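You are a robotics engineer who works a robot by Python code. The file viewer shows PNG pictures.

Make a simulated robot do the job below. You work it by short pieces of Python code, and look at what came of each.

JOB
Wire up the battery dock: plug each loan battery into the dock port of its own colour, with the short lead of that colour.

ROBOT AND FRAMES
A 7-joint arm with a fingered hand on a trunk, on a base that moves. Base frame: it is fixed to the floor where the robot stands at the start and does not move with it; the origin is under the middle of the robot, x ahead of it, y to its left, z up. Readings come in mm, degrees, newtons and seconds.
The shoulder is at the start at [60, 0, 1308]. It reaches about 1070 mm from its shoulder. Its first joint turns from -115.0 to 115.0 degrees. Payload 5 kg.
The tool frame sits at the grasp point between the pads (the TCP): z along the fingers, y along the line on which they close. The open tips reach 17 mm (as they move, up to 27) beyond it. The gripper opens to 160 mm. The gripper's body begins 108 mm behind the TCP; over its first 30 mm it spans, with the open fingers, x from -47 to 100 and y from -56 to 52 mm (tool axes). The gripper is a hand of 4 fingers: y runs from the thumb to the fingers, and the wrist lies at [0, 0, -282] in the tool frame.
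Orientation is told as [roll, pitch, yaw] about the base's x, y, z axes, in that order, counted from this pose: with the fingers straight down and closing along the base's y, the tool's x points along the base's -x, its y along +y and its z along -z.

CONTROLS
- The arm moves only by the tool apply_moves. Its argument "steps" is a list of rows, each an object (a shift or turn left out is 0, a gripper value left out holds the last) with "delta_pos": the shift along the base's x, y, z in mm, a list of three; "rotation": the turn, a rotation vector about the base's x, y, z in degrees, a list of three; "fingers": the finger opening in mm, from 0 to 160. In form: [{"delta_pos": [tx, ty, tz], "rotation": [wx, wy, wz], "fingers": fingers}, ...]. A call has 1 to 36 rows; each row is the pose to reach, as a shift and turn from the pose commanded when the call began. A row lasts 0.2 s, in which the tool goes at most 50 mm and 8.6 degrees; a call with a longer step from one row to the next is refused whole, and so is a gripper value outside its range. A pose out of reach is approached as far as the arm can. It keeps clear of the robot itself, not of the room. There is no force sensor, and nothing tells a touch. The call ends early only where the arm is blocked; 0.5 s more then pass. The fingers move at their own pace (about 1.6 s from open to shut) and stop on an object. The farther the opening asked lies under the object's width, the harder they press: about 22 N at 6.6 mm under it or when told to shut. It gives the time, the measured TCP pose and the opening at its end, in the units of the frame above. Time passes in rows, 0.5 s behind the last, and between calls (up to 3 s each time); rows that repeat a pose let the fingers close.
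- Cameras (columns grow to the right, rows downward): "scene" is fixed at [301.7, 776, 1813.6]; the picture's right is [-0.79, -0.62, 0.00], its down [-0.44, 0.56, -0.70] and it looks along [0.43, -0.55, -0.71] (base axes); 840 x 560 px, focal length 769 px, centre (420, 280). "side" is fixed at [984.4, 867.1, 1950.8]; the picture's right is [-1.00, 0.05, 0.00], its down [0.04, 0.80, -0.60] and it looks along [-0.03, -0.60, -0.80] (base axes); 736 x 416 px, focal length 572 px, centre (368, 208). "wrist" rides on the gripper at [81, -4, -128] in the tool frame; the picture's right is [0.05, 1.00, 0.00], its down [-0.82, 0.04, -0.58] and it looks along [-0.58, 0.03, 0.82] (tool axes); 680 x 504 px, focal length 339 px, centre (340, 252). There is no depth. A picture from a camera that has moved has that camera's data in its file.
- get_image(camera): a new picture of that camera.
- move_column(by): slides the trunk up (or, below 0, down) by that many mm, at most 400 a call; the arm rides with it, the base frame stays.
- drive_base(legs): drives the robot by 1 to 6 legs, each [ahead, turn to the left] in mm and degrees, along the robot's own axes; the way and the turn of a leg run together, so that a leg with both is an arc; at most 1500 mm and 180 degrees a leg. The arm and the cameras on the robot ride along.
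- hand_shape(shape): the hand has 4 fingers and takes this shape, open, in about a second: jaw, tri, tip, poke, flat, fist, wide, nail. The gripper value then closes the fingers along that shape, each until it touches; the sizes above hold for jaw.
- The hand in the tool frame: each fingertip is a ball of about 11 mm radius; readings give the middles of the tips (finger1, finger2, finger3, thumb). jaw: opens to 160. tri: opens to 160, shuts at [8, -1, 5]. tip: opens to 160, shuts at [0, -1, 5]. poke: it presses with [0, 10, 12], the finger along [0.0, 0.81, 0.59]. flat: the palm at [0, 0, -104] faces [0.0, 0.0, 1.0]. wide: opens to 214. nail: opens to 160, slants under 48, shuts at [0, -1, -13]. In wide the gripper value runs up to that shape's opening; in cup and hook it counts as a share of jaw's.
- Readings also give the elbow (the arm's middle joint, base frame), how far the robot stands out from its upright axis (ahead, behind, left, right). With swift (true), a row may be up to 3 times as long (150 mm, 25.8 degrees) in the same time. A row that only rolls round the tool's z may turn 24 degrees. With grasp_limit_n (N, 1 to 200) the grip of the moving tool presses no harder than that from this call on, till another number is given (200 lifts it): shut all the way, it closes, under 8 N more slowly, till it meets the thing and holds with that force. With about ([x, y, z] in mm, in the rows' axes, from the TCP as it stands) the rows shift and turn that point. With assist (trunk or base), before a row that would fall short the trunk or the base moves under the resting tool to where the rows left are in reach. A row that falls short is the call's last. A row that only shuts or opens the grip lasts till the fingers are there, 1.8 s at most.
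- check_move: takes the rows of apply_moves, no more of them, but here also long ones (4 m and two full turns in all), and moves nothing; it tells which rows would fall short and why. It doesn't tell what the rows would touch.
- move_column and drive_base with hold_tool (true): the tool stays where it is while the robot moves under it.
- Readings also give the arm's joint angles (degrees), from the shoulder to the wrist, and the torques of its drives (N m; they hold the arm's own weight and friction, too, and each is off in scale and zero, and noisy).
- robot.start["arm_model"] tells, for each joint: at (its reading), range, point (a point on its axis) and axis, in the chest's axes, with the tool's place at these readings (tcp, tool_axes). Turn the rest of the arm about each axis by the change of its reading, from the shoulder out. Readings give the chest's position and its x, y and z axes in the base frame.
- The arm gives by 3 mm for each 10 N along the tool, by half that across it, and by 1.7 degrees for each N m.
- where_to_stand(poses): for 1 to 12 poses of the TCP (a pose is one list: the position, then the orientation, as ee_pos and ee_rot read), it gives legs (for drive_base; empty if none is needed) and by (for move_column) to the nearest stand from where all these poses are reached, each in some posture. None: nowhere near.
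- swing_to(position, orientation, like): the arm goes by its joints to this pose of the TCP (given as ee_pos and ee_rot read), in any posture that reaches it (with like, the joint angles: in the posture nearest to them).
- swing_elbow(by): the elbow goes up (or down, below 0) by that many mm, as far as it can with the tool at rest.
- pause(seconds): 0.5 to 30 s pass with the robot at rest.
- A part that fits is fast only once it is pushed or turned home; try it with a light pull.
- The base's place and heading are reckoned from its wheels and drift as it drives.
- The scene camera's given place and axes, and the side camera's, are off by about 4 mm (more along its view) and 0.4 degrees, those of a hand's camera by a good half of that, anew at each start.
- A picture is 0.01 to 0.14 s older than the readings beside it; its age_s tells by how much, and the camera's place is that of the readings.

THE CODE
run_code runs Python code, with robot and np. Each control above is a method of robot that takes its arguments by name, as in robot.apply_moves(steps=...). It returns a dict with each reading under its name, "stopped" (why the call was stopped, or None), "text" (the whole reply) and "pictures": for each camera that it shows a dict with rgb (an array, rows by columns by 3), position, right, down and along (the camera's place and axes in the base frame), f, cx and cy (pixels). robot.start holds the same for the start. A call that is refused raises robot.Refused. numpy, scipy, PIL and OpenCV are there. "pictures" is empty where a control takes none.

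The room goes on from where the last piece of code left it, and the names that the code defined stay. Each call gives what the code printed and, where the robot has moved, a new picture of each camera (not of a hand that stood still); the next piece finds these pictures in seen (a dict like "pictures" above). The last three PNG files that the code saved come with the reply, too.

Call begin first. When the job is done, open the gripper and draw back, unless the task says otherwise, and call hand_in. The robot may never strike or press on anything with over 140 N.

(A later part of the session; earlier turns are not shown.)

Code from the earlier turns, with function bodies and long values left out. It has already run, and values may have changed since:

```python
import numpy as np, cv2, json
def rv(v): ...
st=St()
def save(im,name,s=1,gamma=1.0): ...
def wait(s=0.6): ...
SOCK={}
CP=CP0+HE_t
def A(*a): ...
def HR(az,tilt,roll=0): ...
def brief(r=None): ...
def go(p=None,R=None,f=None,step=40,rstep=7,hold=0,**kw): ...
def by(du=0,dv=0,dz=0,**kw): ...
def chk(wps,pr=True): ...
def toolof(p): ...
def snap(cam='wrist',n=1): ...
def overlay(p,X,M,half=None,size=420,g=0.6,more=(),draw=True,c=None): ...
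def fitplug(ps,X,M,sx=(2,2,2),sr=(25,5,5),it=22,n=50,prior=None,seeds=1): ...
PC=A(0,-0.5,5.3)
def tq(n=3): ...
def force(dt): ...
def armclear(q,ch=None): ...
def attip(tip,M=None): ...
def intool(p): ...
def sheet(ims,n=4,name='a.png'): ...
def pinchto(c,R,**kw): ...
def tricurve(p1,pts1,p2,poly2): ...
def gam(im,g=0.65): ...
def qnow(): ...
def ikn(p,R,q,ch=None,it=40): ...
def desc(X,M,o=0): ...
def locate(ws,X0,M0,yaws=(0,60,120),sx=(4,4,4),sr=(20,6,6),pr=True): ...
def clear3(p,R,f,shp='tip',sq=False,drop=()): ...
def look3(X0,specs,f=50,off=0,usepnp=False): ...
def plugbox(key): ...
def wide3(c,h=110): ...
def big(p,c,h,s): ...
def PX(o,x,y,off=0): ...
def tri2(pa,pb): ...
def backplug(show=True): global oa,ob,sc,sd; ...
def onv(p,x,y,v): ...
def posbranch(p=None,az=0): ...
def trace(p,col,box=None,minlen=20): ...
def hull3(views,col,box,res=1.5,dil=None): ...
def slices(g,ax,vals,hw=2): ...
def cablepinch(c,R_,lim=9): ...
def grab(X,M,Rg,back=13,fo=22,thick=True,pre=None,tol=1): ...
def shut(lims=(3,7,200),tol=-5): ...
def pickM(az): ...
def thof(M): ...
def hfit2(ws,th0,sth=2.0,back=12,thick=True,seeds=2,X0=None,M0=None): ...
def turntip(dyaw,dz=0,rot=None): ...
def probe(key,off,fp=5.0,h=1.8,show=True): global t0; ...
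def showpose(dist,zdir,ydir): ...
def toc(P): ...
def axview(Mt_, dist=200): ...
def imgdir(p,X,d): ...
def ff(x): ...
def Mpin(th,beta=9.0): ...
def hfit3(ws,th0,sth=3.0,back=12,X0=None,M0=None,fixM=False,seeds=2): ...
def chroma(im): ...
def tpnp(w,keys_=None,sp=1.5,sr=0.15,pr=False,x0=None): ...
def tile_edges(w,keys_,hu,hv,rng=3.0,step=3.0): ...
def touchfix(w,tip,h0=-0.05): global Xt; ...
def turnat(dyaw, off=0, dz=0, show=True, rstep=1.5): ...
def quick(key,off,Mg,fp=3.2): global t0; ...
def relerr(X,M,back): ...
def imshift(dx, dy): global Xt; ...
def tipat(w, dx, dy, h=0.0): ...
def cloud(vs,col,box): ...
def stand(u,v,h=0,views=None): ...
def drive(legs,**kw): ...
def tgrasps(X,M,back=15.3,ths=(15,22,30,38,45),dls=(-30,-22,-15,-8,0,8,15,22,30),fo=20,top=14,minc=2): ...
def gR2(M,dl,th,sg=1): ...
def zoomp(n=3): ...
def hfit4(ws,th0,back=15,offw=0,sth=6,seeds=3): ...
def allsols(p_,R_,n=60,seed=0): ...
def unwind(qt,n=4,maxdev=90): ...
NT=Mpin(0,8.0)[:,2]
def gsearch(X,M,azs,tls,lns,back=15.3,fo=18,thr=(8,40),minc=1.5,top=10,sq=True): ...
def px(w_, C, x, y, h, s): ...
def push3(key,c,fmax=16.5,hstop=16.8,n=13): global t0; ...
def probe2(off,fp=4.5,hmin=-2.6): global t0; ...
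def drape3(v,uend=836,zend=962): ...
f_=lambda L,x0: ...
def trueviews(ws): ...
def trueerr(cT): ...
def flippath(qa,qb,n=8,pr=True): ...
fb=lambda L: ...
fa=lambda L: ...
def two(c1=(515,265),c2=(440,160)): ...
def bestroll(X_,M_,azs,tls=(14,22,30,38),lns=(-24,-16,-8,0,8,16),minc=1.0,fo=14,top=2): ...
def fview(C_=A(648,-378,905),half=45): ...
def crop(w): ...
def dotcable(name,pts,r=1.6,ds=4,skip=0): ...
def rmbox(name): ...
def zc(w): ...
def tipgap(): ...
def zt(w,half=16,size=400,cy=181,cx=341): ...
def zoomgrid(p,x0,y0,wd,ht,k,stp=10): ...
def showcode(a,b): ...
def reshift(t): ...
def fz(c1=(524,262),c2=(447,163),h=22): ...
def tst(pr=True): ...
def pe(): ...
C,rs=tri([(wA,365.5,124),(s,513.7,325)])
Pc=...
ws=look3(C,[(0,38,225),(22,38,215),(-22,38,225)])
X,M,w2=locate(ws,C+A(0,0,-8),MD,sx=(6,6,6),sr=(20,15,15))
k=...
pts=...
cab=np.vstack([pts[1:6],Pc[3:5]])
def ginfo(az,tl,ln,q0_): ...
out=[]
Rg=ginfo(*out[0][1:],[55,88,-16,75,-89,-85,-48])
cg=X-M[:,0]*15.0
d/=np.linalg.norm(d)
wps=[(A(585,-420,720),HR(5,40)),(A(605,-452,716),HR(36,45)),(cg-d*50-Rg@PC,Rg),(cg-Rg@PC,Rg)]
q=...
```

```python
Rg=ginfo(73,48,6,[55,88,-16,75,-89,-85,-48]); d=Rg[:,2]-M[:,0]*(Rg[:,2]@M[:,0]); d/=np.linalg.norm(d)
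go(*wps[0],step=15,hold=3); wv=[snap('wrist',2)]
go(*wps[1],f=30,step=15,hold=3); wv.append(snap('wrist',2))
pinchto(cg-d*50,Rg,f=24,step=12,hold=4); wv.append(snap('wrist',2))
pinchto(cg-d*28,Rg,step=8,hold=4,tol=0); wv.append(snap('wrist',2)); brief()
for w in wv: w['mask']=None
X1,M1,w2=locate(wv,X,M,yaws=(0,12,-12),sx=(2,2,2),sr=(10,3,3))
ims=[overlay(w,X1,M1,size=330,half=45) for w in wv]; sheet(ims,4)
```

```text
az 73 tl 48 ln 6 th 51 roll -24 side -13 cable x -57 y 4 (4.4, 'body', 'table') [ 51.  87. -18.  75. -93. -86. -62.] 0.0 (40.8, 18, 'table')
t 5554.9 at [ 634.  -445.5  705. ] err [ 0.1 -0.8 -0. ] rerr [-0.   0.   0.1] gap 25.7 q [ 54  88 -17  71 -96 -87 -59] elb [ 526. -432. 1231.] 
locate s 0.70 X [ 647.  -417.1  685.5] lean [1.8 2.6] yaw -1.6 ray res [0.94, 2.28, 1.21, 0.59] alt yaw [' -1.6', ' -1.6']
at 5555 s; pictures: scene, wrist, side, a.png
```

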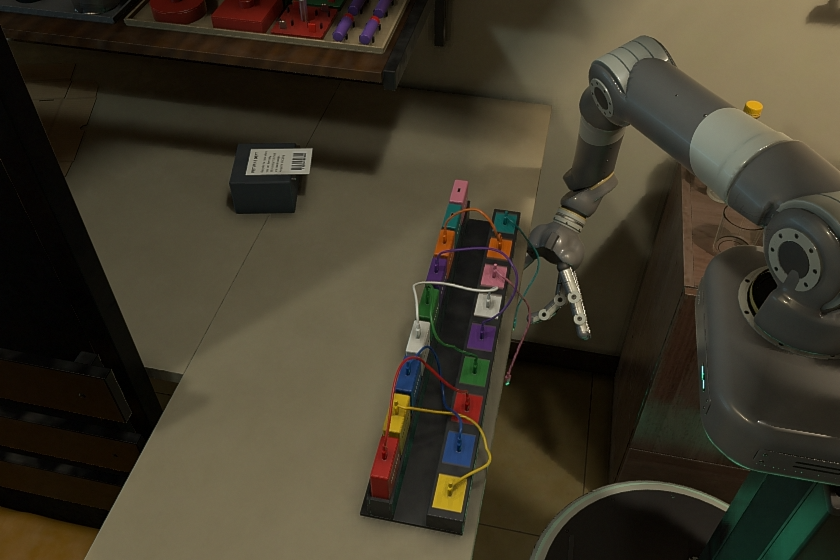

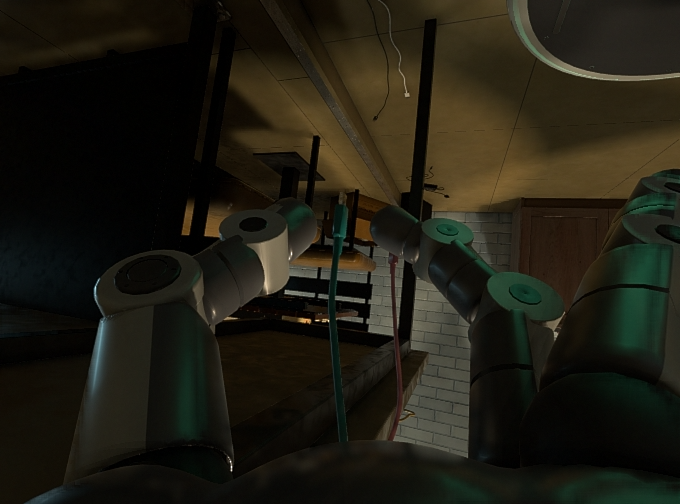

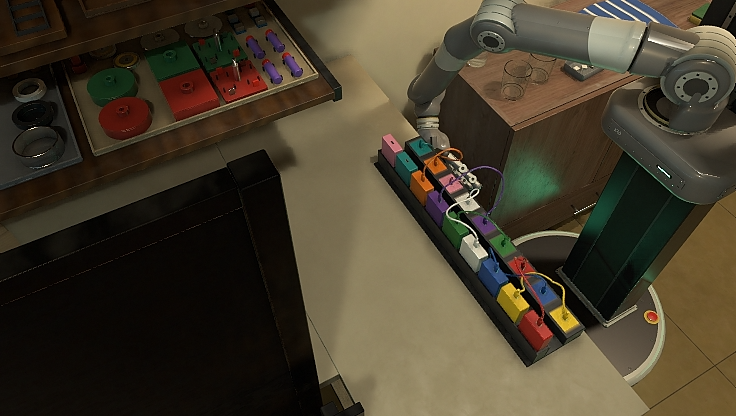

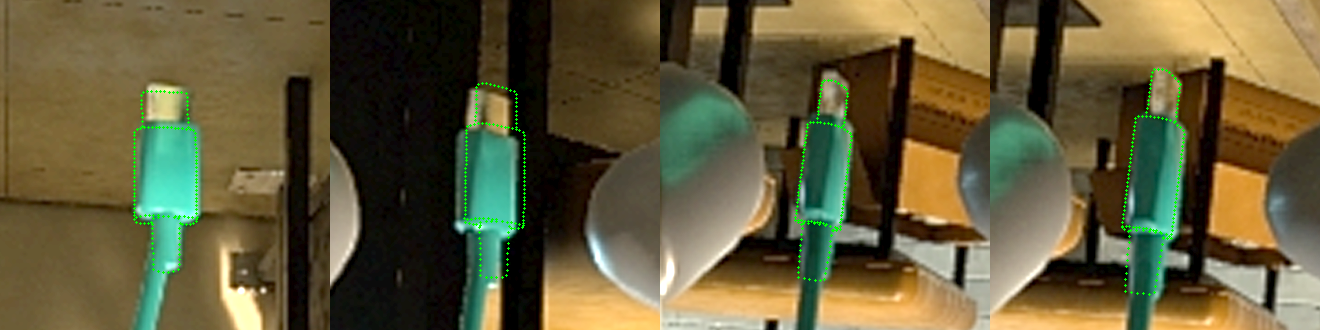

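```python
ims=[]
X=0.5*X+0.5*X1; M=M1.copy(); print(desc(X,M))
cg=X-M[:,0]*15.0
pinchto(cg-d*12,Rg,f=19,hold=4,step=6,tol=0); e,w,Xn=relerr(X,M,15.0); ims.append(overlay(w,X,M,size=400,half=45)); t0=tq(3)
pinchto(cg+(e-d*12)*0.6,Rg,hold=4,step=4,tol=-1); e,w,Xn=relerr(X,M,15.0); ims.append(overlay(w,X,M,size=400,half=45)); print(np.round(force(tq(3)-t0),1))
if np.linalg.norm(e)>0.9:
    by(*(e*0.6),hold=3,tol=-2); e,w,Xn=relerr(X,M,15.0); ims.append(overlay(w,Xn,M,size=400,half=45))
sheet(ims,3); brief()
```

```text
X [ 647.5 -417.   685.3] lean [1.8 2.6] yaw -1.6
rel err [ 5.6  9.7 -1.1]
rel err [-0.1  1.1 -0.1]
[-0.1 -0.2  0.3]
rel err [ 0.   0.2 -0.1]
t 5561.0 at [ 646.8 -421.2  703.1] err [ 1.  -1.5 -0.4] rerr [-0.  -0.1  0. ] gap 19.0 q [ 52  87 -16  75 -95 -85 -62] elb [ 543. -422. 1237.]
at 5561 s; pictures: scene, wrist, side, a.png
```

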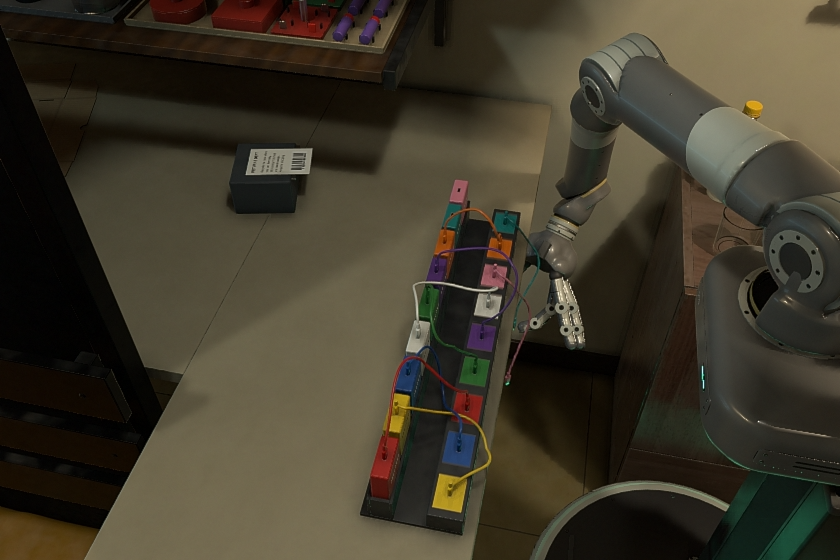

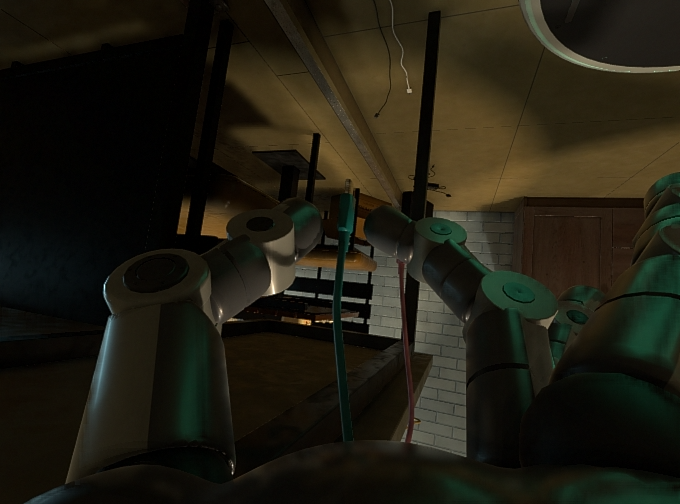

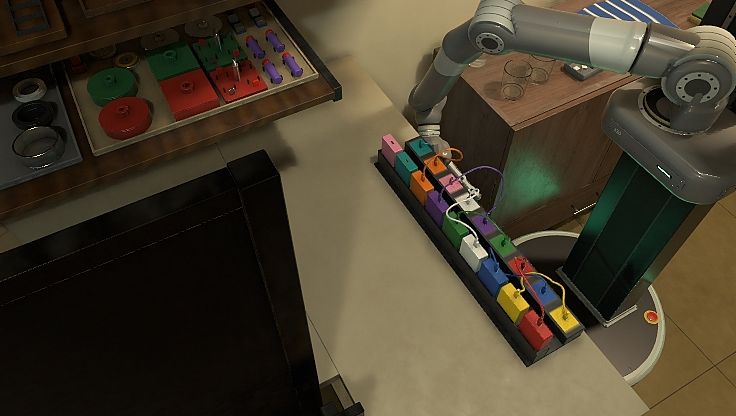

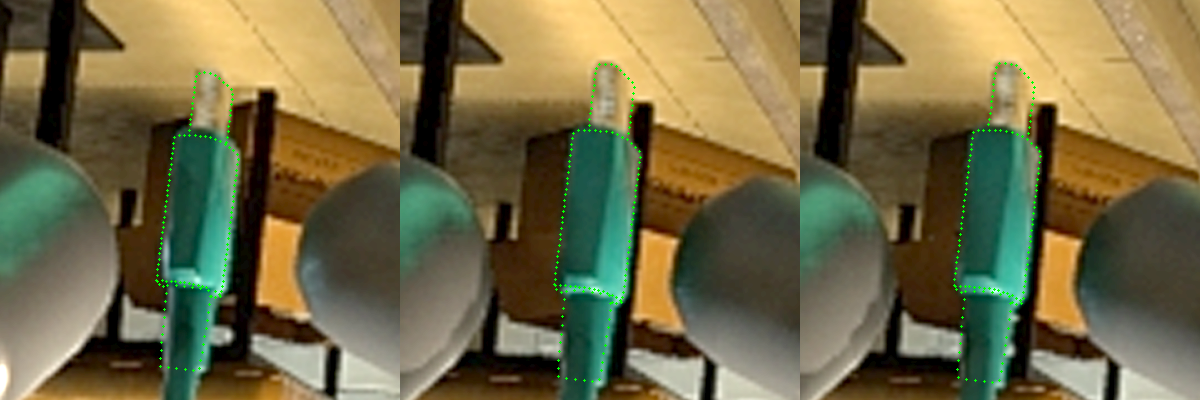

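```python
ims=[]
go(f=9,hold=4,tol=-5,grasp_limit_n=3); print('gap',st.r['finger_gap'],tipgap()); ims.append(zc(snap('wrist',2)))
go(f=4,hold=5,tol=-5,grasp_limit_n=3); print('gap',st.r['finger_gap'],tipgap()); ims.append(zc(snap('wrist',2)))
go(f=0,hold=3,tol=-5,grasp_limit_n=7); print('gap',st.r['finger_gap'],tipgap()); w=snap('wrist',3); ims.append(zc(w))
Xa,Ma=hfit4([w],50); ims.append(overlay(intool(w),Xa,Ma,size=400,half=35)); sheet(ims,4)
```

```text
gap 7.4 31.4
gap 6.8 25.8
gap 4.6 23.9
  0.515 th 48.5 side -2.1 roll -7.0 pinch in plug [-18.   -1.9  -0.3] tip [18.  -1.7 22.8]
  0.515 th 48.4 side -2.0 roll -7.0 pinch in plug [-18.   -1.9  -0.3] tip [17.9 -1.7 22.9]
  0.515 th 57.4 side -2.4 roll -7.5 pinch in plug [-17.6  -2.6  -0.1] tip [19.8 -1.8 20.3]
at 5566 s; pictures: scene, wrist, side, a.png
```

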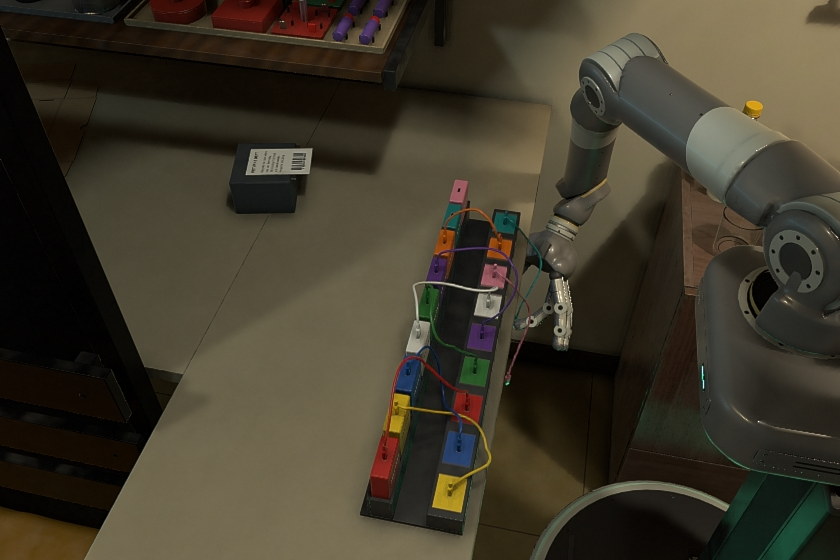

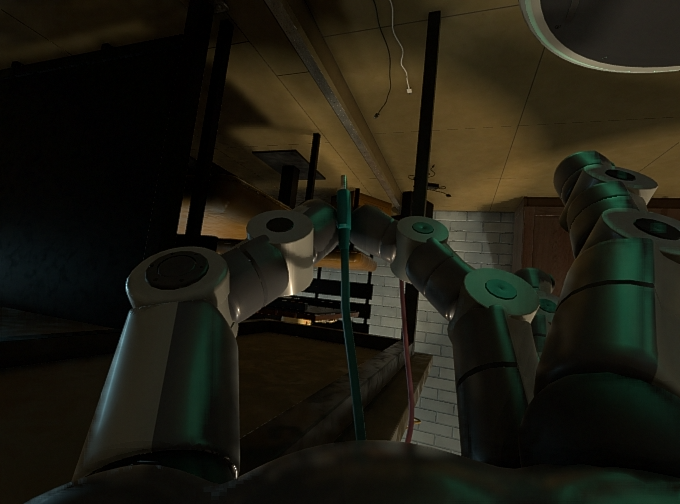

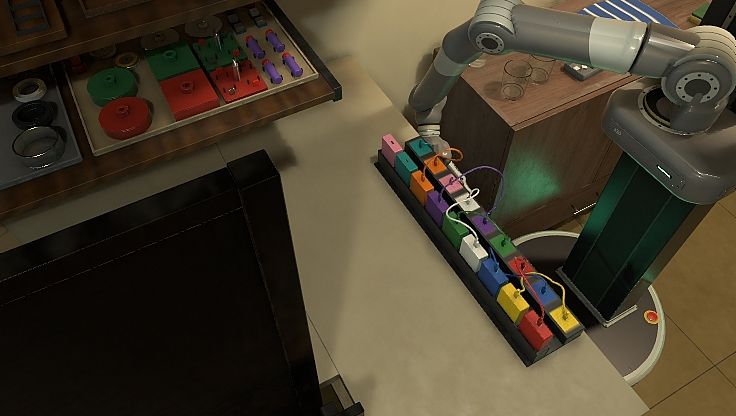

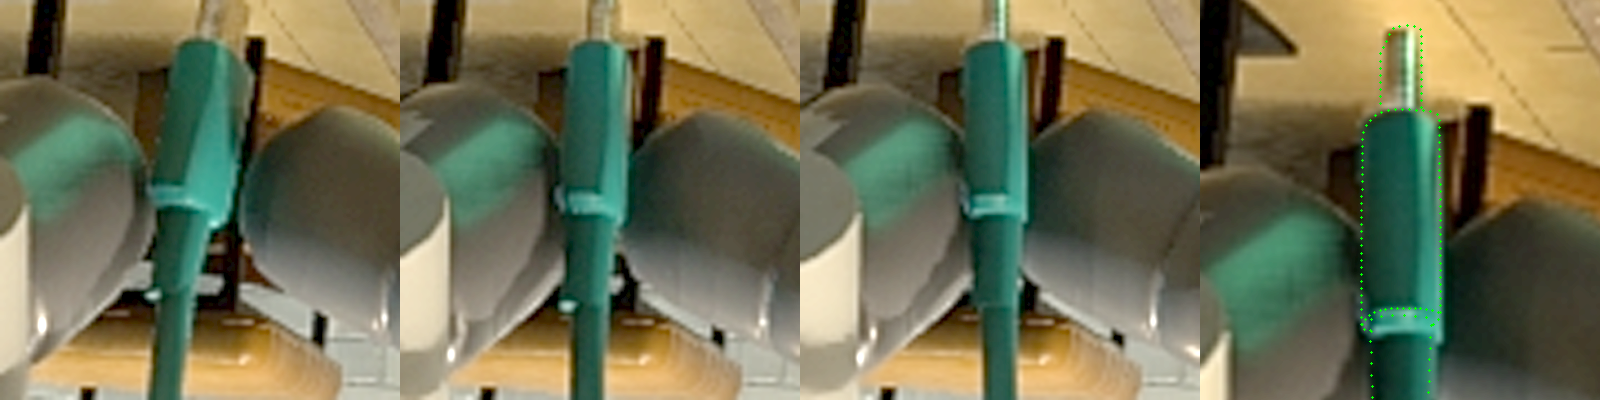

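```python
ims=[]
go(f=15,hold=5,tol=-5); w=snap('wrist',3); ims.append(zc(w)); brief(); w['mask']=None
tp,tR=toolof(w); Xw,Mw=tp+tR@Xa,tR@Ma
res=[]
for rl in (0,12,24,-12):
    res+=fitplug([w],0.5*(Xw+X),Mw@rv([rl,0,0]),sx=(1.5,1.5,1.5),sr=(5,3,3),seeds=1)
res.sort(key=lambda r:-r[0])
for r_ in res[:4]: print('%.3f'%r_[0],desc(r_[1],r_[2]),'e',np.round(r_[1]-15*r_[2][:,0]-(tp+tR@PC),1))
ims.append(overlay(w,res[0][1],res[0][2],size=400,half=35)); sheet(ims,2); print(d)
```

```text
t 5568.1 at [ 646.8 -421.2  703.1] err [ 1.  -1.5 -0.4] rerr [-0.  -0.1  0. ] gap 14.7 q [ 52  87 -16  75 -95 -85 -62] elb [ 543. -422. 1237.] 
0.650 X [ 646.  -419.3  685.6] lean [-1.1 -4.9] yaw -84.2 e [-1.7 -4.3  0.1]
0.647 X [ 645.2 -421.9  686.4] lean [1.9 6.4] yaw -76.3 e [-1.8 -3.9  0.9]
0.646 X [ 647.2 -416.2  684.6] lean [-1.2 -3.1] yaw 87.0 e [-0.6 -0.7 -0.9]
0.620 X [ 644.8 -422.2  686.4] lean [ 5.2 11.2] yaw 29.2 e [-1.3 -3.   0.6]
[ 0.47  0.88 -0.06]
at 5569 s; pictures: scene, wrist, side, a.png
```

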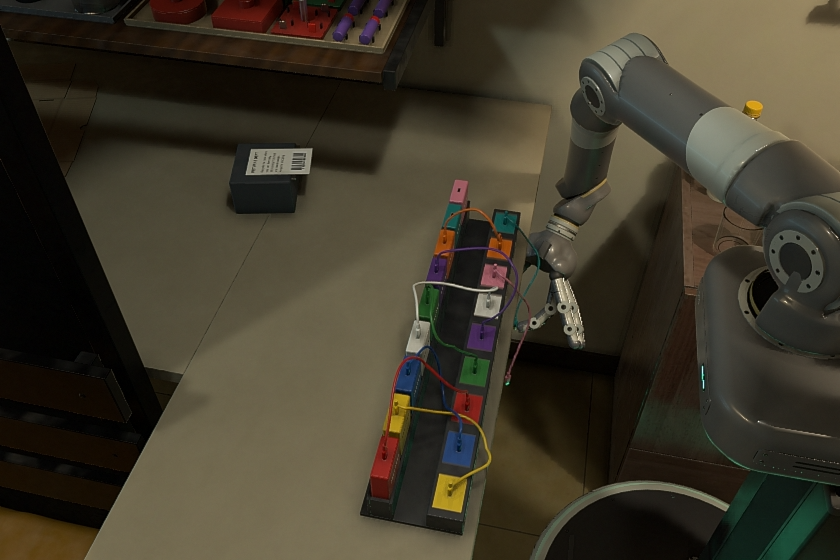

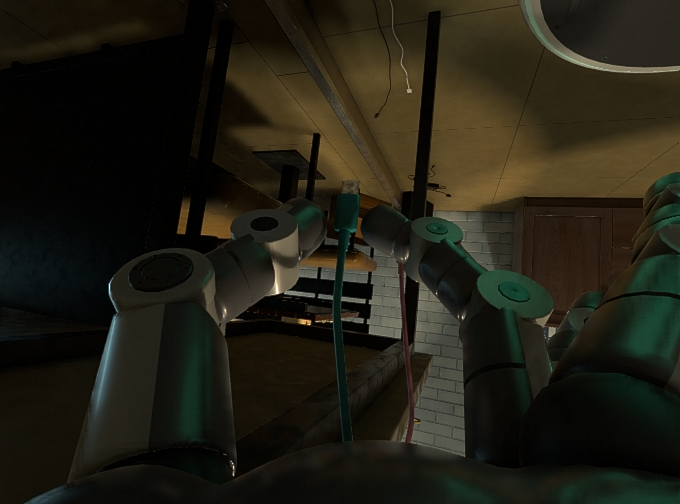

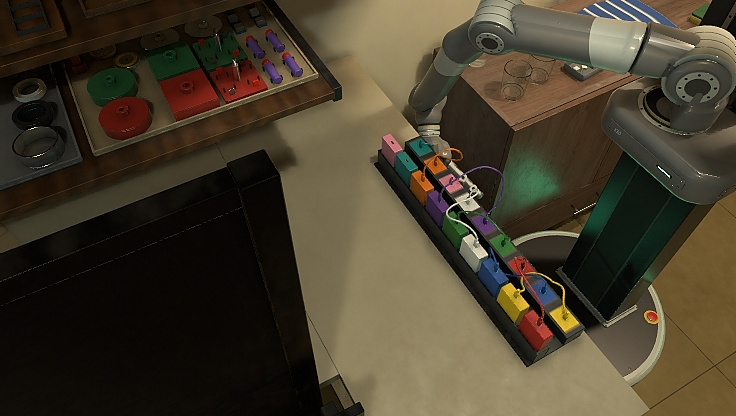

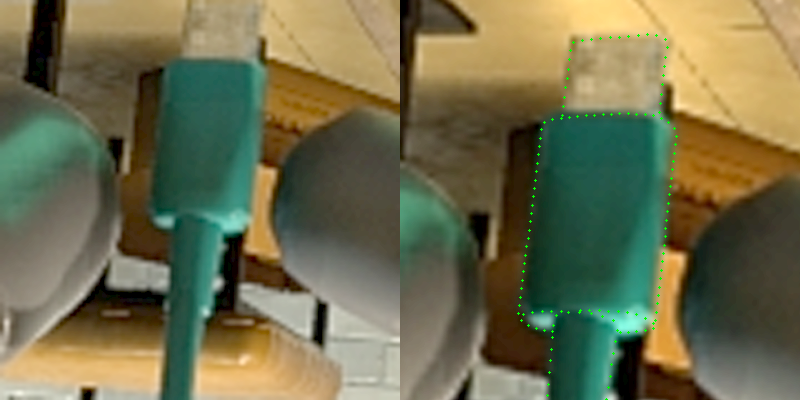

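```python
go(f=24,hold=3,tol=-3); wait(2); w0=snap('wrist',3)
pinchto(cg-d*50,Rg,step=10,hold=2,tol=0); wv=[snap('wrist',2)]
go(*wps[1],f=40,step=15,hold=3); wv.append(snap('wrist',2))
go(*wps[0],step=15,hold=3); wv.append(snap('wrist',2))
wv+=look3(C,[(-18,38,215)],f=40)
for w in wv: w['mask']=None
X,M,w2=locate(wv,X,res[0][2],yaws=(0,25,-25),sx=(2,2,2),sr=(10,3,3))
ims=[overlay(w,X,M,size=330,half=45) for w in wv]; sheet(ims,4); brief()
```

```text
locate s 0.70 X [ 645.8 -417.2  684.8] lean [-1.1 -3.9] yaw 83.4 ray res [0.66, 0.1, 0.91, 0.63] alt yaw [' 83.4', ' 83.4']
t 5579.8 at [ 595.3 -399.5  713.2] err [ 1.4 -0.7  0.6] rerr [ 0.1 -0.  -0.1] gap 39.1 q [ 64  75   0 128 -14 -66 -92] elb [ 478. -458. 1313.]
at 5580 s; pictures: scene, wrist, side, a.png
```

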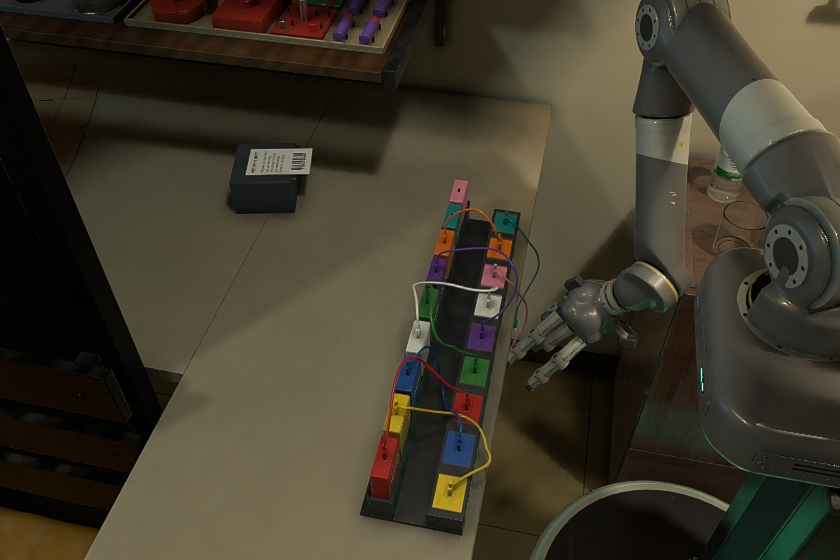

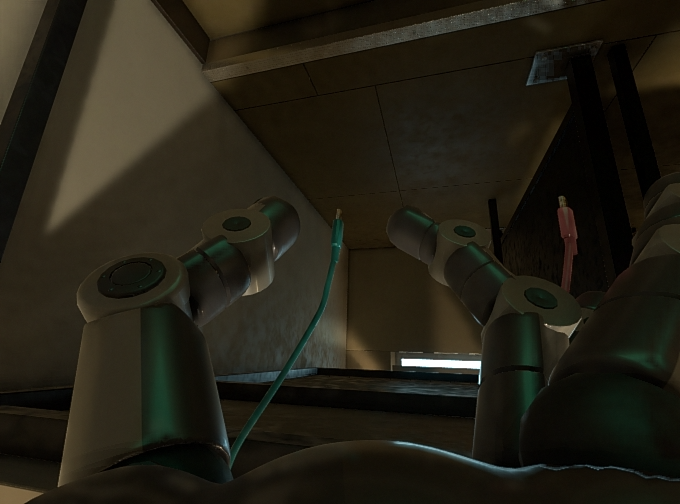

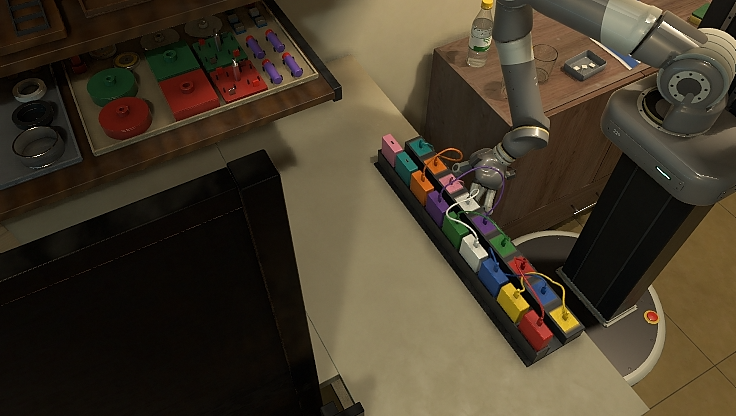

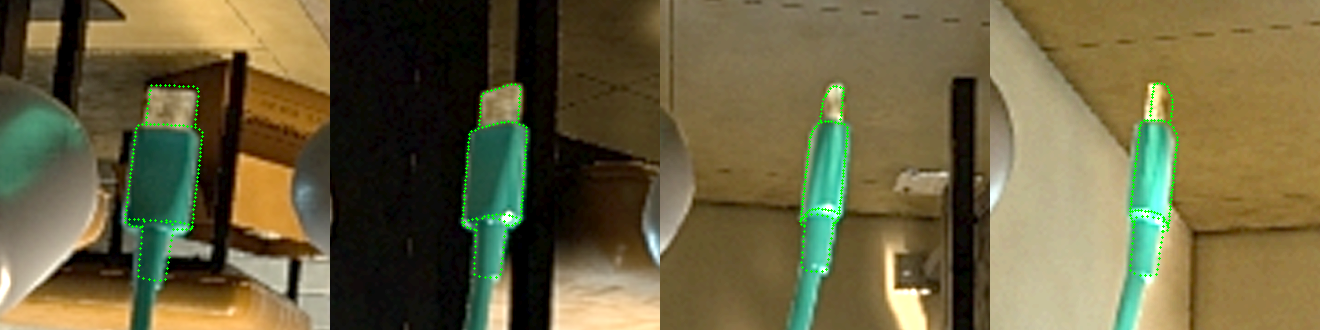

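```python
cg=X-M[:,0]*15.0
for a in ((-6,28,-12),(-6,32,-12),(-6,36,-12),(0,32,-12),(0,36,-12),(4,34,-10),(-12,32,-12),(-6,40,-12)):
    R_=ginfo(*a,qnow()); print('    ',[np.round(R_.T@(c-(cg-R_@PC))).astype(int).tolist() for c in cab[1:]],clear3(cg-R_@PC,R_,3,sq=True))
```

```text
az -6 tl 28 ln -12 th 27 roll 2 side -0 cable x -31 y -17 (15.3, 'body', 'table') [ 64.  71.   3. 111. -69. -33. -65.] 0.0 (106.3, 18, 'table')
     [[-23, -2, -47], [-25, -8, -70], [-27, -14, -93], [-28, -17, -106], [-56, -16, -136], [-79, -3, -151]] (15.3, 'body', 'table')
az -6 tl 32 ln -12 th 31 roll 3 side -1 cable x -42 y -17 (26.5, 'body', 'table') [ 64.  72.   1. 111. -64. -40. -68.] 0.0 (117.8, 18, 'table')
     [[-27, -2, -45], [-30, -8, -68], [-33, -14, -90], [-35, -18, -104], [-66, -17, -132], [-89, -4, -145]] (26.5, 'body', 'table')
az -6 tl 36 ln -12 th 35 roll 3 side -1 cable x -53 y -18 (37.4, 'body', 'table') [ 65.  74.  -0. 111. -61. -46. -70.] 0.0 (108.0, 16, 'bottle')
     [[-30, -3, -43], [-35, -8, -66], [-39, -15, -88], [-43, -18, -102], [-75, -18, -127], [-99, -6, -139]] (37.4, 'body', 'table')
az 0 tl 32 ln -12 th 31 roll 9 side -0 cable x -36 y -14 (23.2, 'body', 'table') [ 63.  72.  -1. 109. -73. -40. -63.] 0.0 (112.8, 18, 'table')
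     [[-26, -2, -45], [-28, -6, -69], [-30, -12, -92], [-32, -14, -106], [-62, -15, -134], [-86, -3, -147]] (23.2, 'body', 'table')
az 0 tl 36 ln -12 th 35 roll 9 side -1 cable x -47 y -15 (34.3, 'body', 'table') [ 64.  74.  -2. 109. -69. -46. -65.] 0.0 (108.4, 16, 'bottle')
     [[-29, -2, -44], [-33, -7, -67], [-37, -12, -89], [-39, -15, -103], [-71, -16, -129], [-96, -5, -141]] (34.3, 'body', 'table')
az 4 tl 34 ln -10 th 33 roll 12 side -2 cable x -39 y -16 (27.4, 'body', 'table') [ 62.  73.  -2. 109. -71. -44. -66.] 0.0 (116.6, 18, 'table')
     [[-27, -3, -45], [-30, -8, -68], [-32, -13, -91], [-34, -16, -105], [-64, -18, -132], [-89, -9, -145]] (27.4, 'body', 'table')
az -12 tl 32 ln -12 th 32 roll -3 side -1 cable x -47 y -20 (29.2, 'body', 'table') [ 64.  72.   2. 114. -54. -40. -72.] 0.0 (121.3, 18, 'table')
     [[-28, -3, -44], [-32, -9, -67], [-36, -17, -89], [-39, -20, -103], [-70, -18, -130], [-92, -5, -143]] (29.2, 'body', 'table')
az -6 tl 40 ln -12 th 39 roll 3 side -1 cable x -66 y -19 (48.1, 'body', 'table') [ 66.  75.  -1. 111. -59. -51. -71.] 0.0 (95.6, 16, 'bottle')
     [[-33, -3, -41], [-40, -9, -63], [-45, -16, -85], [-50, -19, -99], [-83, -19, -122], [-109, -7, -132]] (48.1, 'body', 'table')
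at 5580 s; pictures: none, as the robot has not moved
```

```python
ims=[]
Rg=HR(-8,35)@rv([-12,0,0]); d=Rg[:,2]-M[:,0]*(Rg[:,2]@M[:,0]); d/=np.linalg.norm(d)
pinchto(cg-d*40,Rg,f=20,step=12,hold=3); pinchto(cg-d*14,Rg,f=18,hold=4,step=6,tol=0); e,w,Xn=relerr(X,M,15.0); ims.append(overlay(w,X,M,size=400,half=45)); t0=tq(3)
by(*e,hold=4,step=4,tol=-1); e,w,Xn=relerr(X,M,15.0); ims.append(overlay(w,X,M,size=400,half=45)); print(np.round(force(tq(3)-t0),1))
if np.linalg.norm(e)>0.9:
    by(*(e*0.7),hold=3,tol=-2); e,w,Xn=relerr(X,M,15.0)
ims.append(zc(w))
go(f=4,hold=6,tol=-5,grasp_limit_n=3); print('gap',st.r['finger_gap'],tipgap()); ims.append(zc(snap('wrist',2)))
go(f=0,hold=3,tol=-5,grasp_limit_n=7); print('gap',st.r['finger_gap'],tipgap()); w=snap('wrist',3); ims.append(zc(w))
Xa,Ma=hfit4([w],35); ims.append(overlay(intool(w),Xa,Ma,size=400,half=35)); sheet(ims,3)
```

```text
rel err [13.4  1.1  1.2]
rel err [ 1.1  1.  -0.7]
[-0.4  0.1  0.1]
rel err [-1.  -0.3  1.2]
gap 4.9 25.5
gap 3.5 24.8
  0.490 th 38.5 side -5.5 roll -6.0 pinch in plug [-13.7  -0.1  -0.7] tip [13.3 -4.  21.5]
  0.487 th 34.3 side -4.9 roll -5.4 pinch in plug [-15.4  -2.2  -0.4] tip [11.3 -3.9 24.9]
  0.487 th 34.2 side -4.8 roll -5.2 pinch in plug [-15.1  -1.8  -0.5] tip [11.5 -3.9 24.6]
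at 5594 s; pictures: scene, wrist, side, a.png
```

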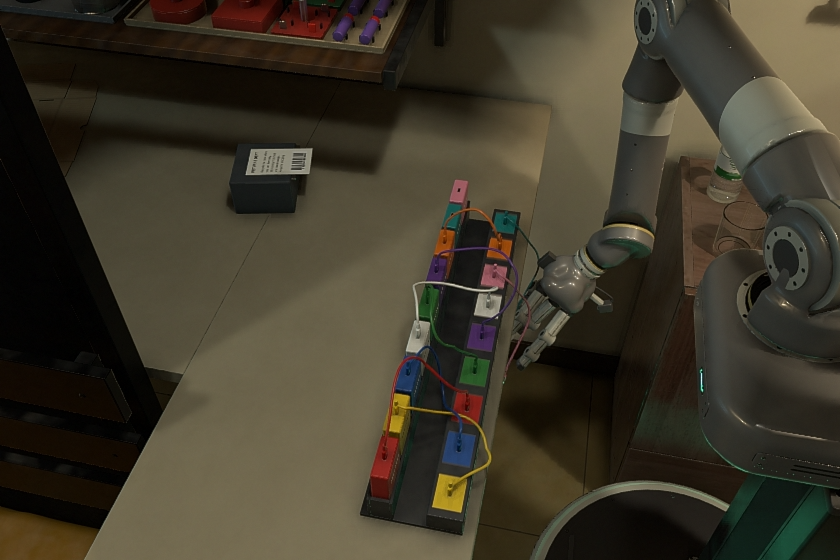

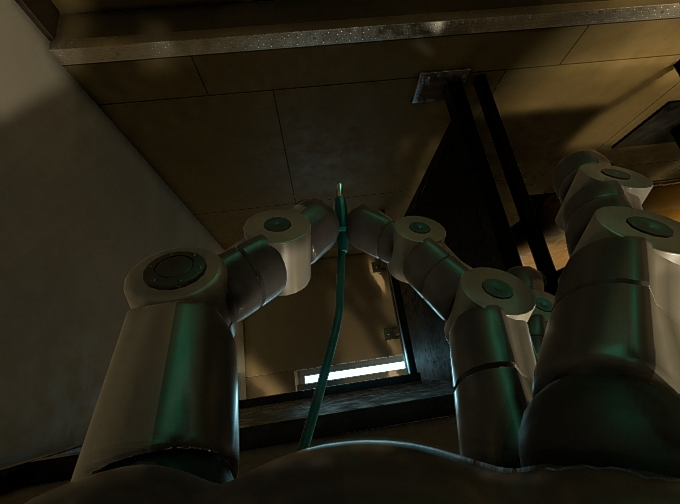

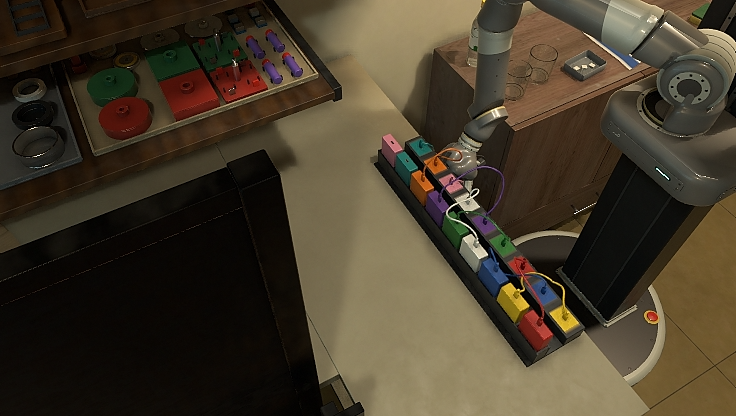

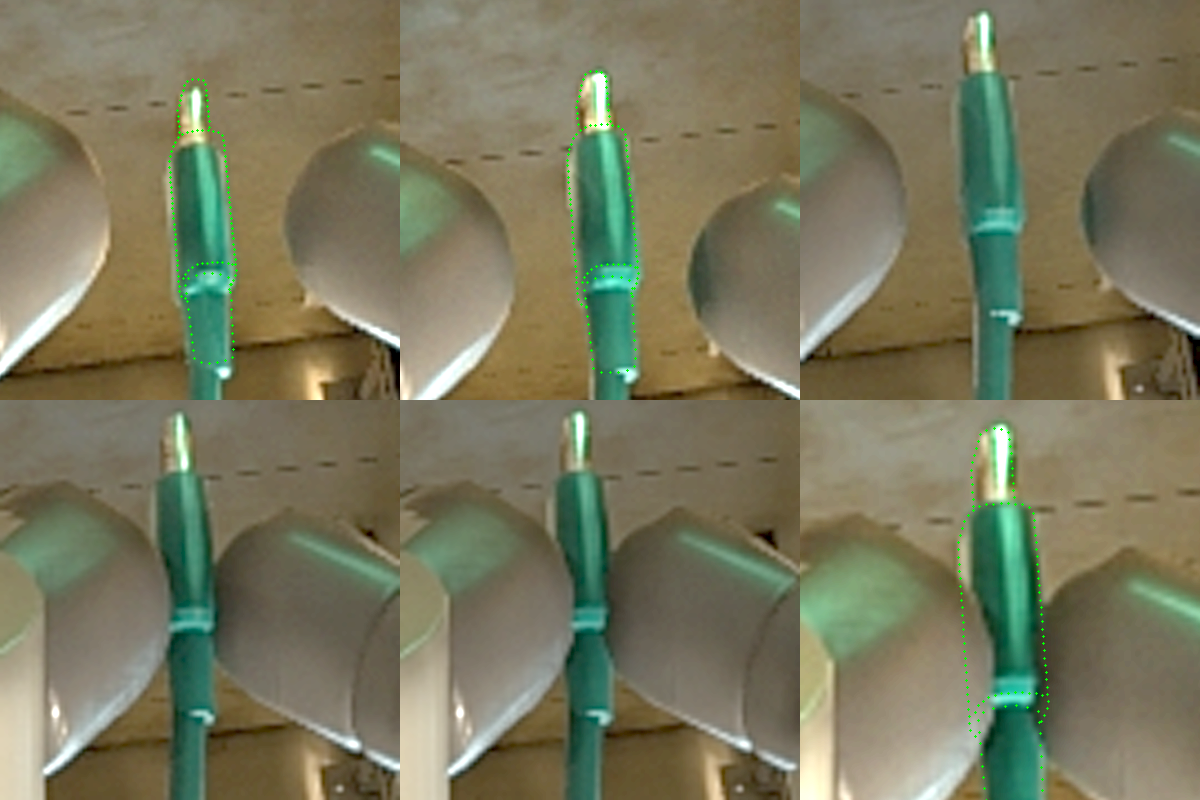

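```python
ims=[]
go(f=9.5,hold=4,tol=-5); ims.append(zc(snap('wrist',2)))
r=Rg@(PC-CP); r/=np.linalg.norm(r); pA=toolof(snap('wrist',1))[0]
by(*(1.9*r+A(0,0,0.6)),hold=4,tol=-5); w=snap('wrist',2); ims.append(zc(w)); print('moved',np.round(toolof(w)[0]-pA,1),np.round(r,2))
go(f=4,hold=5,tol=-5,grasp_limit_n=3); print('gap',st.r['finger_gap'],tipgap()); ims.append(zc(snap('wrist',2)))
go(f=0,hold=3,tol=-5,grasp_limit_n=7); print('gap',st.r['finger_gap'],tipgap()); w=snap('wrist',3); ims.append(zc(w))
Xa,Ma=hfit4([w],35); sheet(ims,4)
```

```text
moved [0.4 0.6 0.6] [ 0.92  0.09 -0.38]
gap 6.1 26.1
gap 5.3 25.3
  0.493 th 34.6 side -4.7 roll -5.2 pinch in plug [-16.1  -0.8  -0.8] tip [12.8 -3.1 23.9]
  0.493 th 34.6 side -4.6 roll -5.2 pinch in plug [-15.9  -0.5  -0.8] tip [13.  -3.1 23.7]
  0.492 th 34.6 side -4.4 roll -5.2 pinch in plug [-15.9  -0.4  -0.9] tip [13.  -3.  23.6]
at 5601 s; pictures: scene, wrist, side, a.png
```

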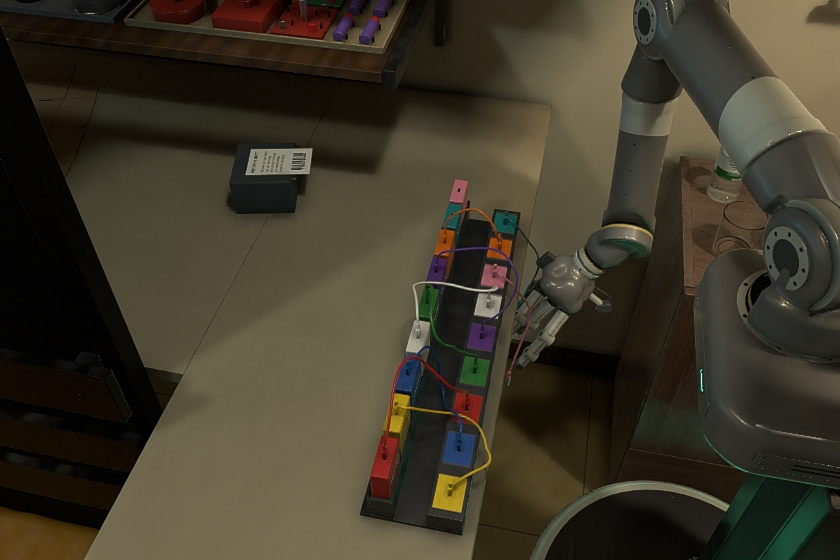

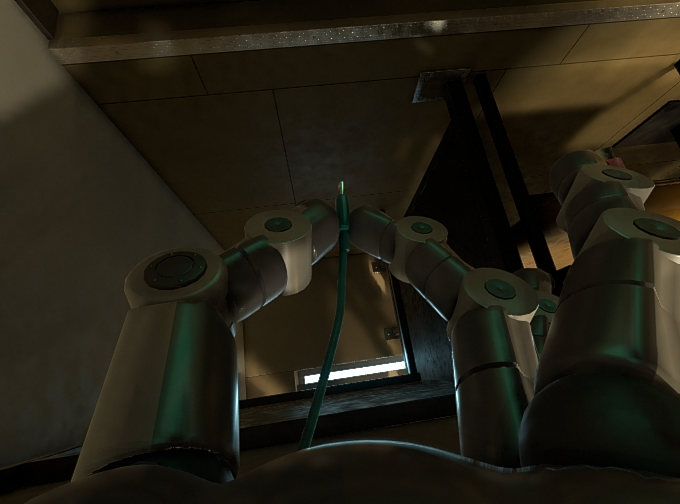

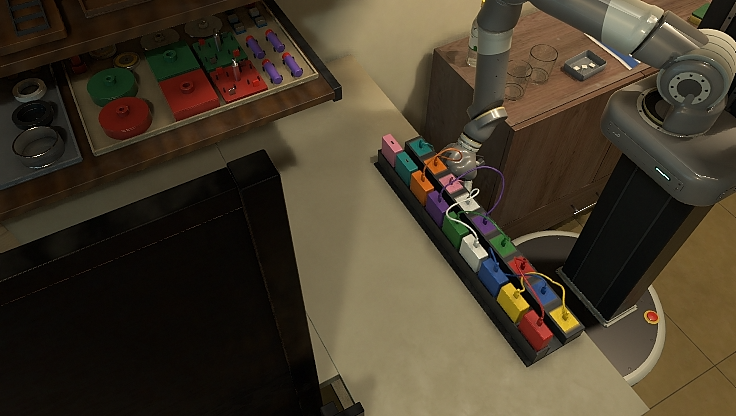

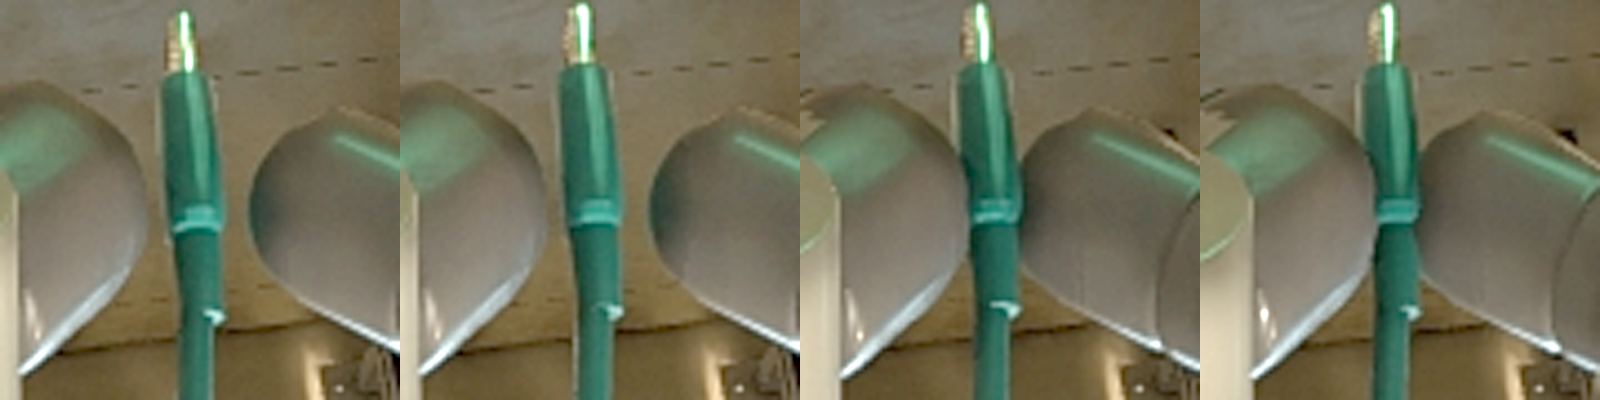

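```python
go(f=0,hold=3,tol=-5,grasp_limit_n=200); w=snap('wrist',3); ws=[w]; Xt,Mt=hfit4([w],35,back=15.7); print(st.r['finger_gap'],tipgap())
key='Bteal'; sk=SOCK[key]; MB=pickM(90)
pf,Rf=attip(sk+A(0,0,-4),MB); print(np.round(pf),clear3(pf,Rf,0,sq=True))
wps=[(A(610,-428,725),HR(0,35)@rv([-6,0,0])),(A(585,-445,785),HR(15,34)),(A(575,-460,865),HR(35,33)),(A(578,-480,935),HR(55,32)),(A(598,-505,1000),HR(70,32)),(A(650,-520,1020),HR(76,32)),(A(710,-520,1040),HR(80,32)),(A(760,-515,1040),HR(72,32)),(A(795,-495,1040),HR(62,32)),(A(795,-450,1040),HR(62,32)),(A(786,-418,1038),HR(72,33)),(pf+A(-4,0,32),Rf)]
q=np.array(qnow(),float)
for p_,R_ in wps:
    q,e=ikn(p_,R_,q); print(np.round(p_),np.round(q),round(e,3),clear3(p_,R_,0,sq=True),armclear(q))
print(chk(wps)); save(zc(w),'a.png')
```

```text
0.473 th 38.0 side -5.2 roll -5.8 pinch in plug [-16.   -1.9  -0.1] tip [13.2 -3.1 23.7]
  0.473 th 38.0 side -5.3 roll -5.8 pinch in plug [-15.9  -1.8  -0.1] tip [13.3 -3.1 23.6]
  0.473 th 38.0 side -5.2 roll -5.8 pinch in plug [-15.7  -1.3  -0.2] tip [13.5 -3.1 23.1]
4.1 23.3
[ 772. -384. 1001.] (1.5, 'thnail', 'bats')
[ 610. -428.  725.] [ 63.  69.  -5. 117. -57. -48. -76.] 0.0 (55.9, 'f3s', 'table') (87.6, 18, 'bottle')
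[ 585. -445.  785.] [ 62.  60. -10. 120. -70. -50. -75.] 0.0 (50.8, 'wrist', 'bottle') (61.0, 18, 'bottle')
[ 575. -460.  865.] [ 58.  51. -16. 116. -98. -58. -60.] 0.0 (47.8, 'th', 'table') (93.6, 18, 'bottle')
[ 578. -480.  935.] [  54.   46.  -20.  106. -113.  -72.  -51.] 0.0 (62.3, 'thnail', 'table') (172.3, 18, 'bottle')
[ 598. -505. 1000.] [  53.   45.  -19.   95. -120.  -86.  -44.] 0.0 (83.2, 'thnail', 'bar') (199.6, 18, 'wall')
[ 650. -520. 1020.] [  51.   48.  -16.   84. -120.  -94.  -37.] 0.0 (89.1, 'thnail', 'bar') (180.1, 18, 'wall')
[ 710. -520. 1040.] [  48.   51.  -13.   74. -118. -101.  -29.] 0.0 (65.1, 'thnail', 'bats') (153.9, 18, 'shelf')
[ 760. -515. 1040.] [  46.   52.  -12.   71. -115.  -98.  -21.] 0.0 (50.5, 'f2nail', 'bats') (124.1, 18, 'shelf')
[ 795. -495. 1040.] [  43.   50.  -13.   76. -114.  -89.  -16.] 0.0 (41.5, 'f2nail', 'bats') (113.1, 18, 'shelf')
[ 795. -450. 1040.] [  40.   45.  -13.   85. -114.  -84.  -19.] 0.0 (40.8, 'f2nail', 'bats') (113.1, 18, 'shelf')
[ 786. -418. 1038.] [  39.   45.  -12.   86. -116.  -87.  -24.] 0.0 (38.7, 'f2nail', 'bats') (99.4, 18, 'shelf')
[ 768. -384. 1033.] [  38.   52.   -7.   76. -121. -106.  -23.] 0.0 (19.4, 'wrist', 'shelf') (32.4, 18, 'shelf')
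every row is in reach
True
at 5602 s; pictures: scene, wrist, side, a.png
```

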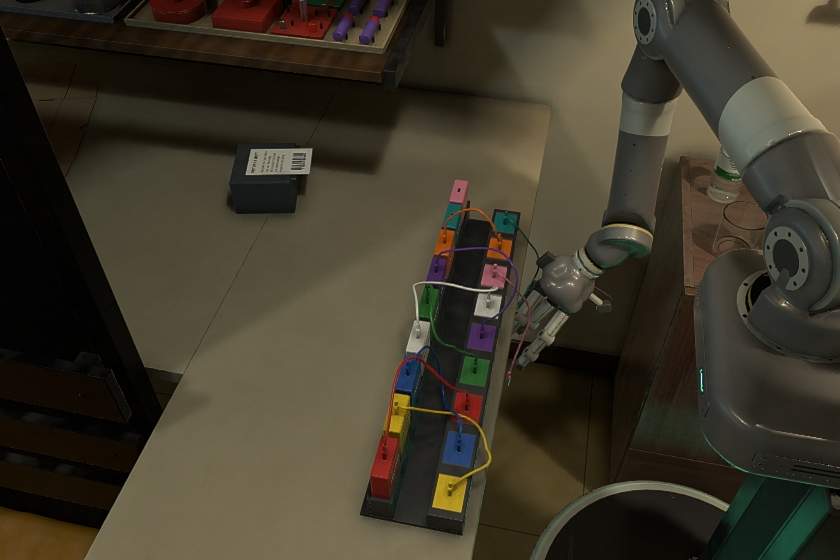

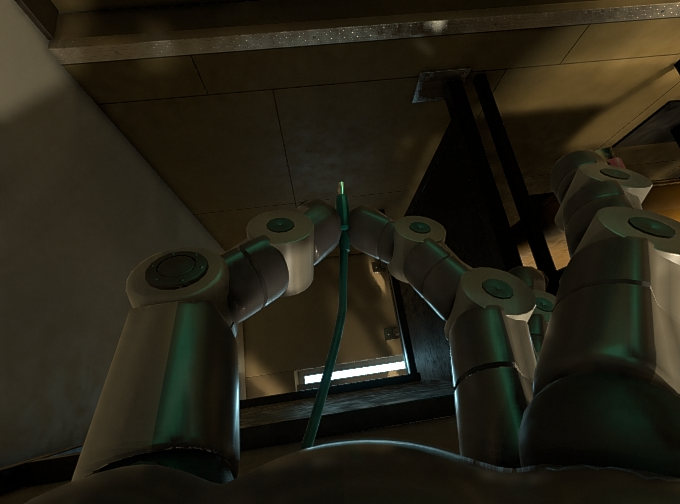

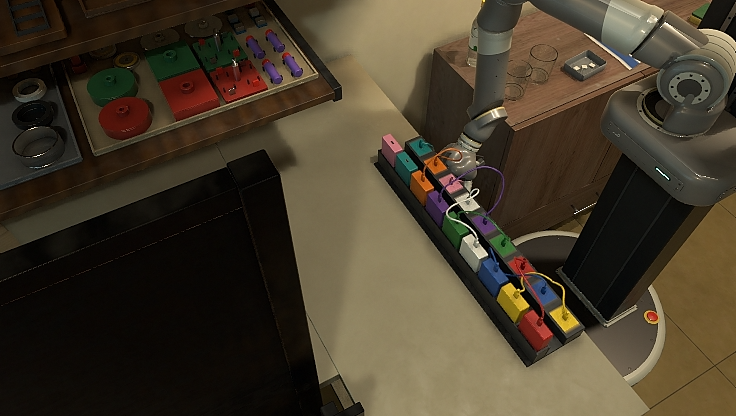

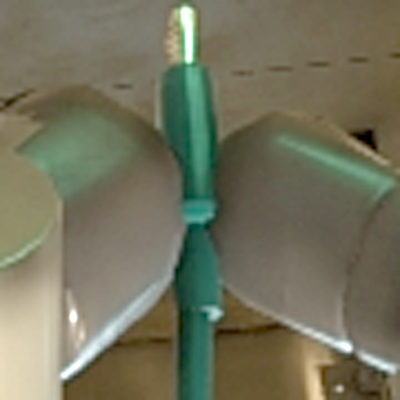

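```python
ims=[]
for i,(p_,R_) in enumerate(wps[:7]):
    go(p_,R_,step=12 if i==0 else 16,hold=1 if i in (2,4,5,6) else 0)
    if i in (2,4,5,6): ims.append(gam(snap('wrist',1)['rgb'])[::2,::2])
brief(); save(np.vstack([np.hstack(ims[:2]),np.hstack(ims[2:])]),'a.png')
```

```text
t 5612.1 at [ 711.6 -520.7 1039.8] err [ 1.6 -0.7 -0.2] rerr [ 0.1 -0.  -0.1] gap 4.0 q [  47   52  -16   74 -116 -101  -30] elb [ 529. -352. 1464.]
at 5612 s; pictures: scene, wrist, side, a.png
```

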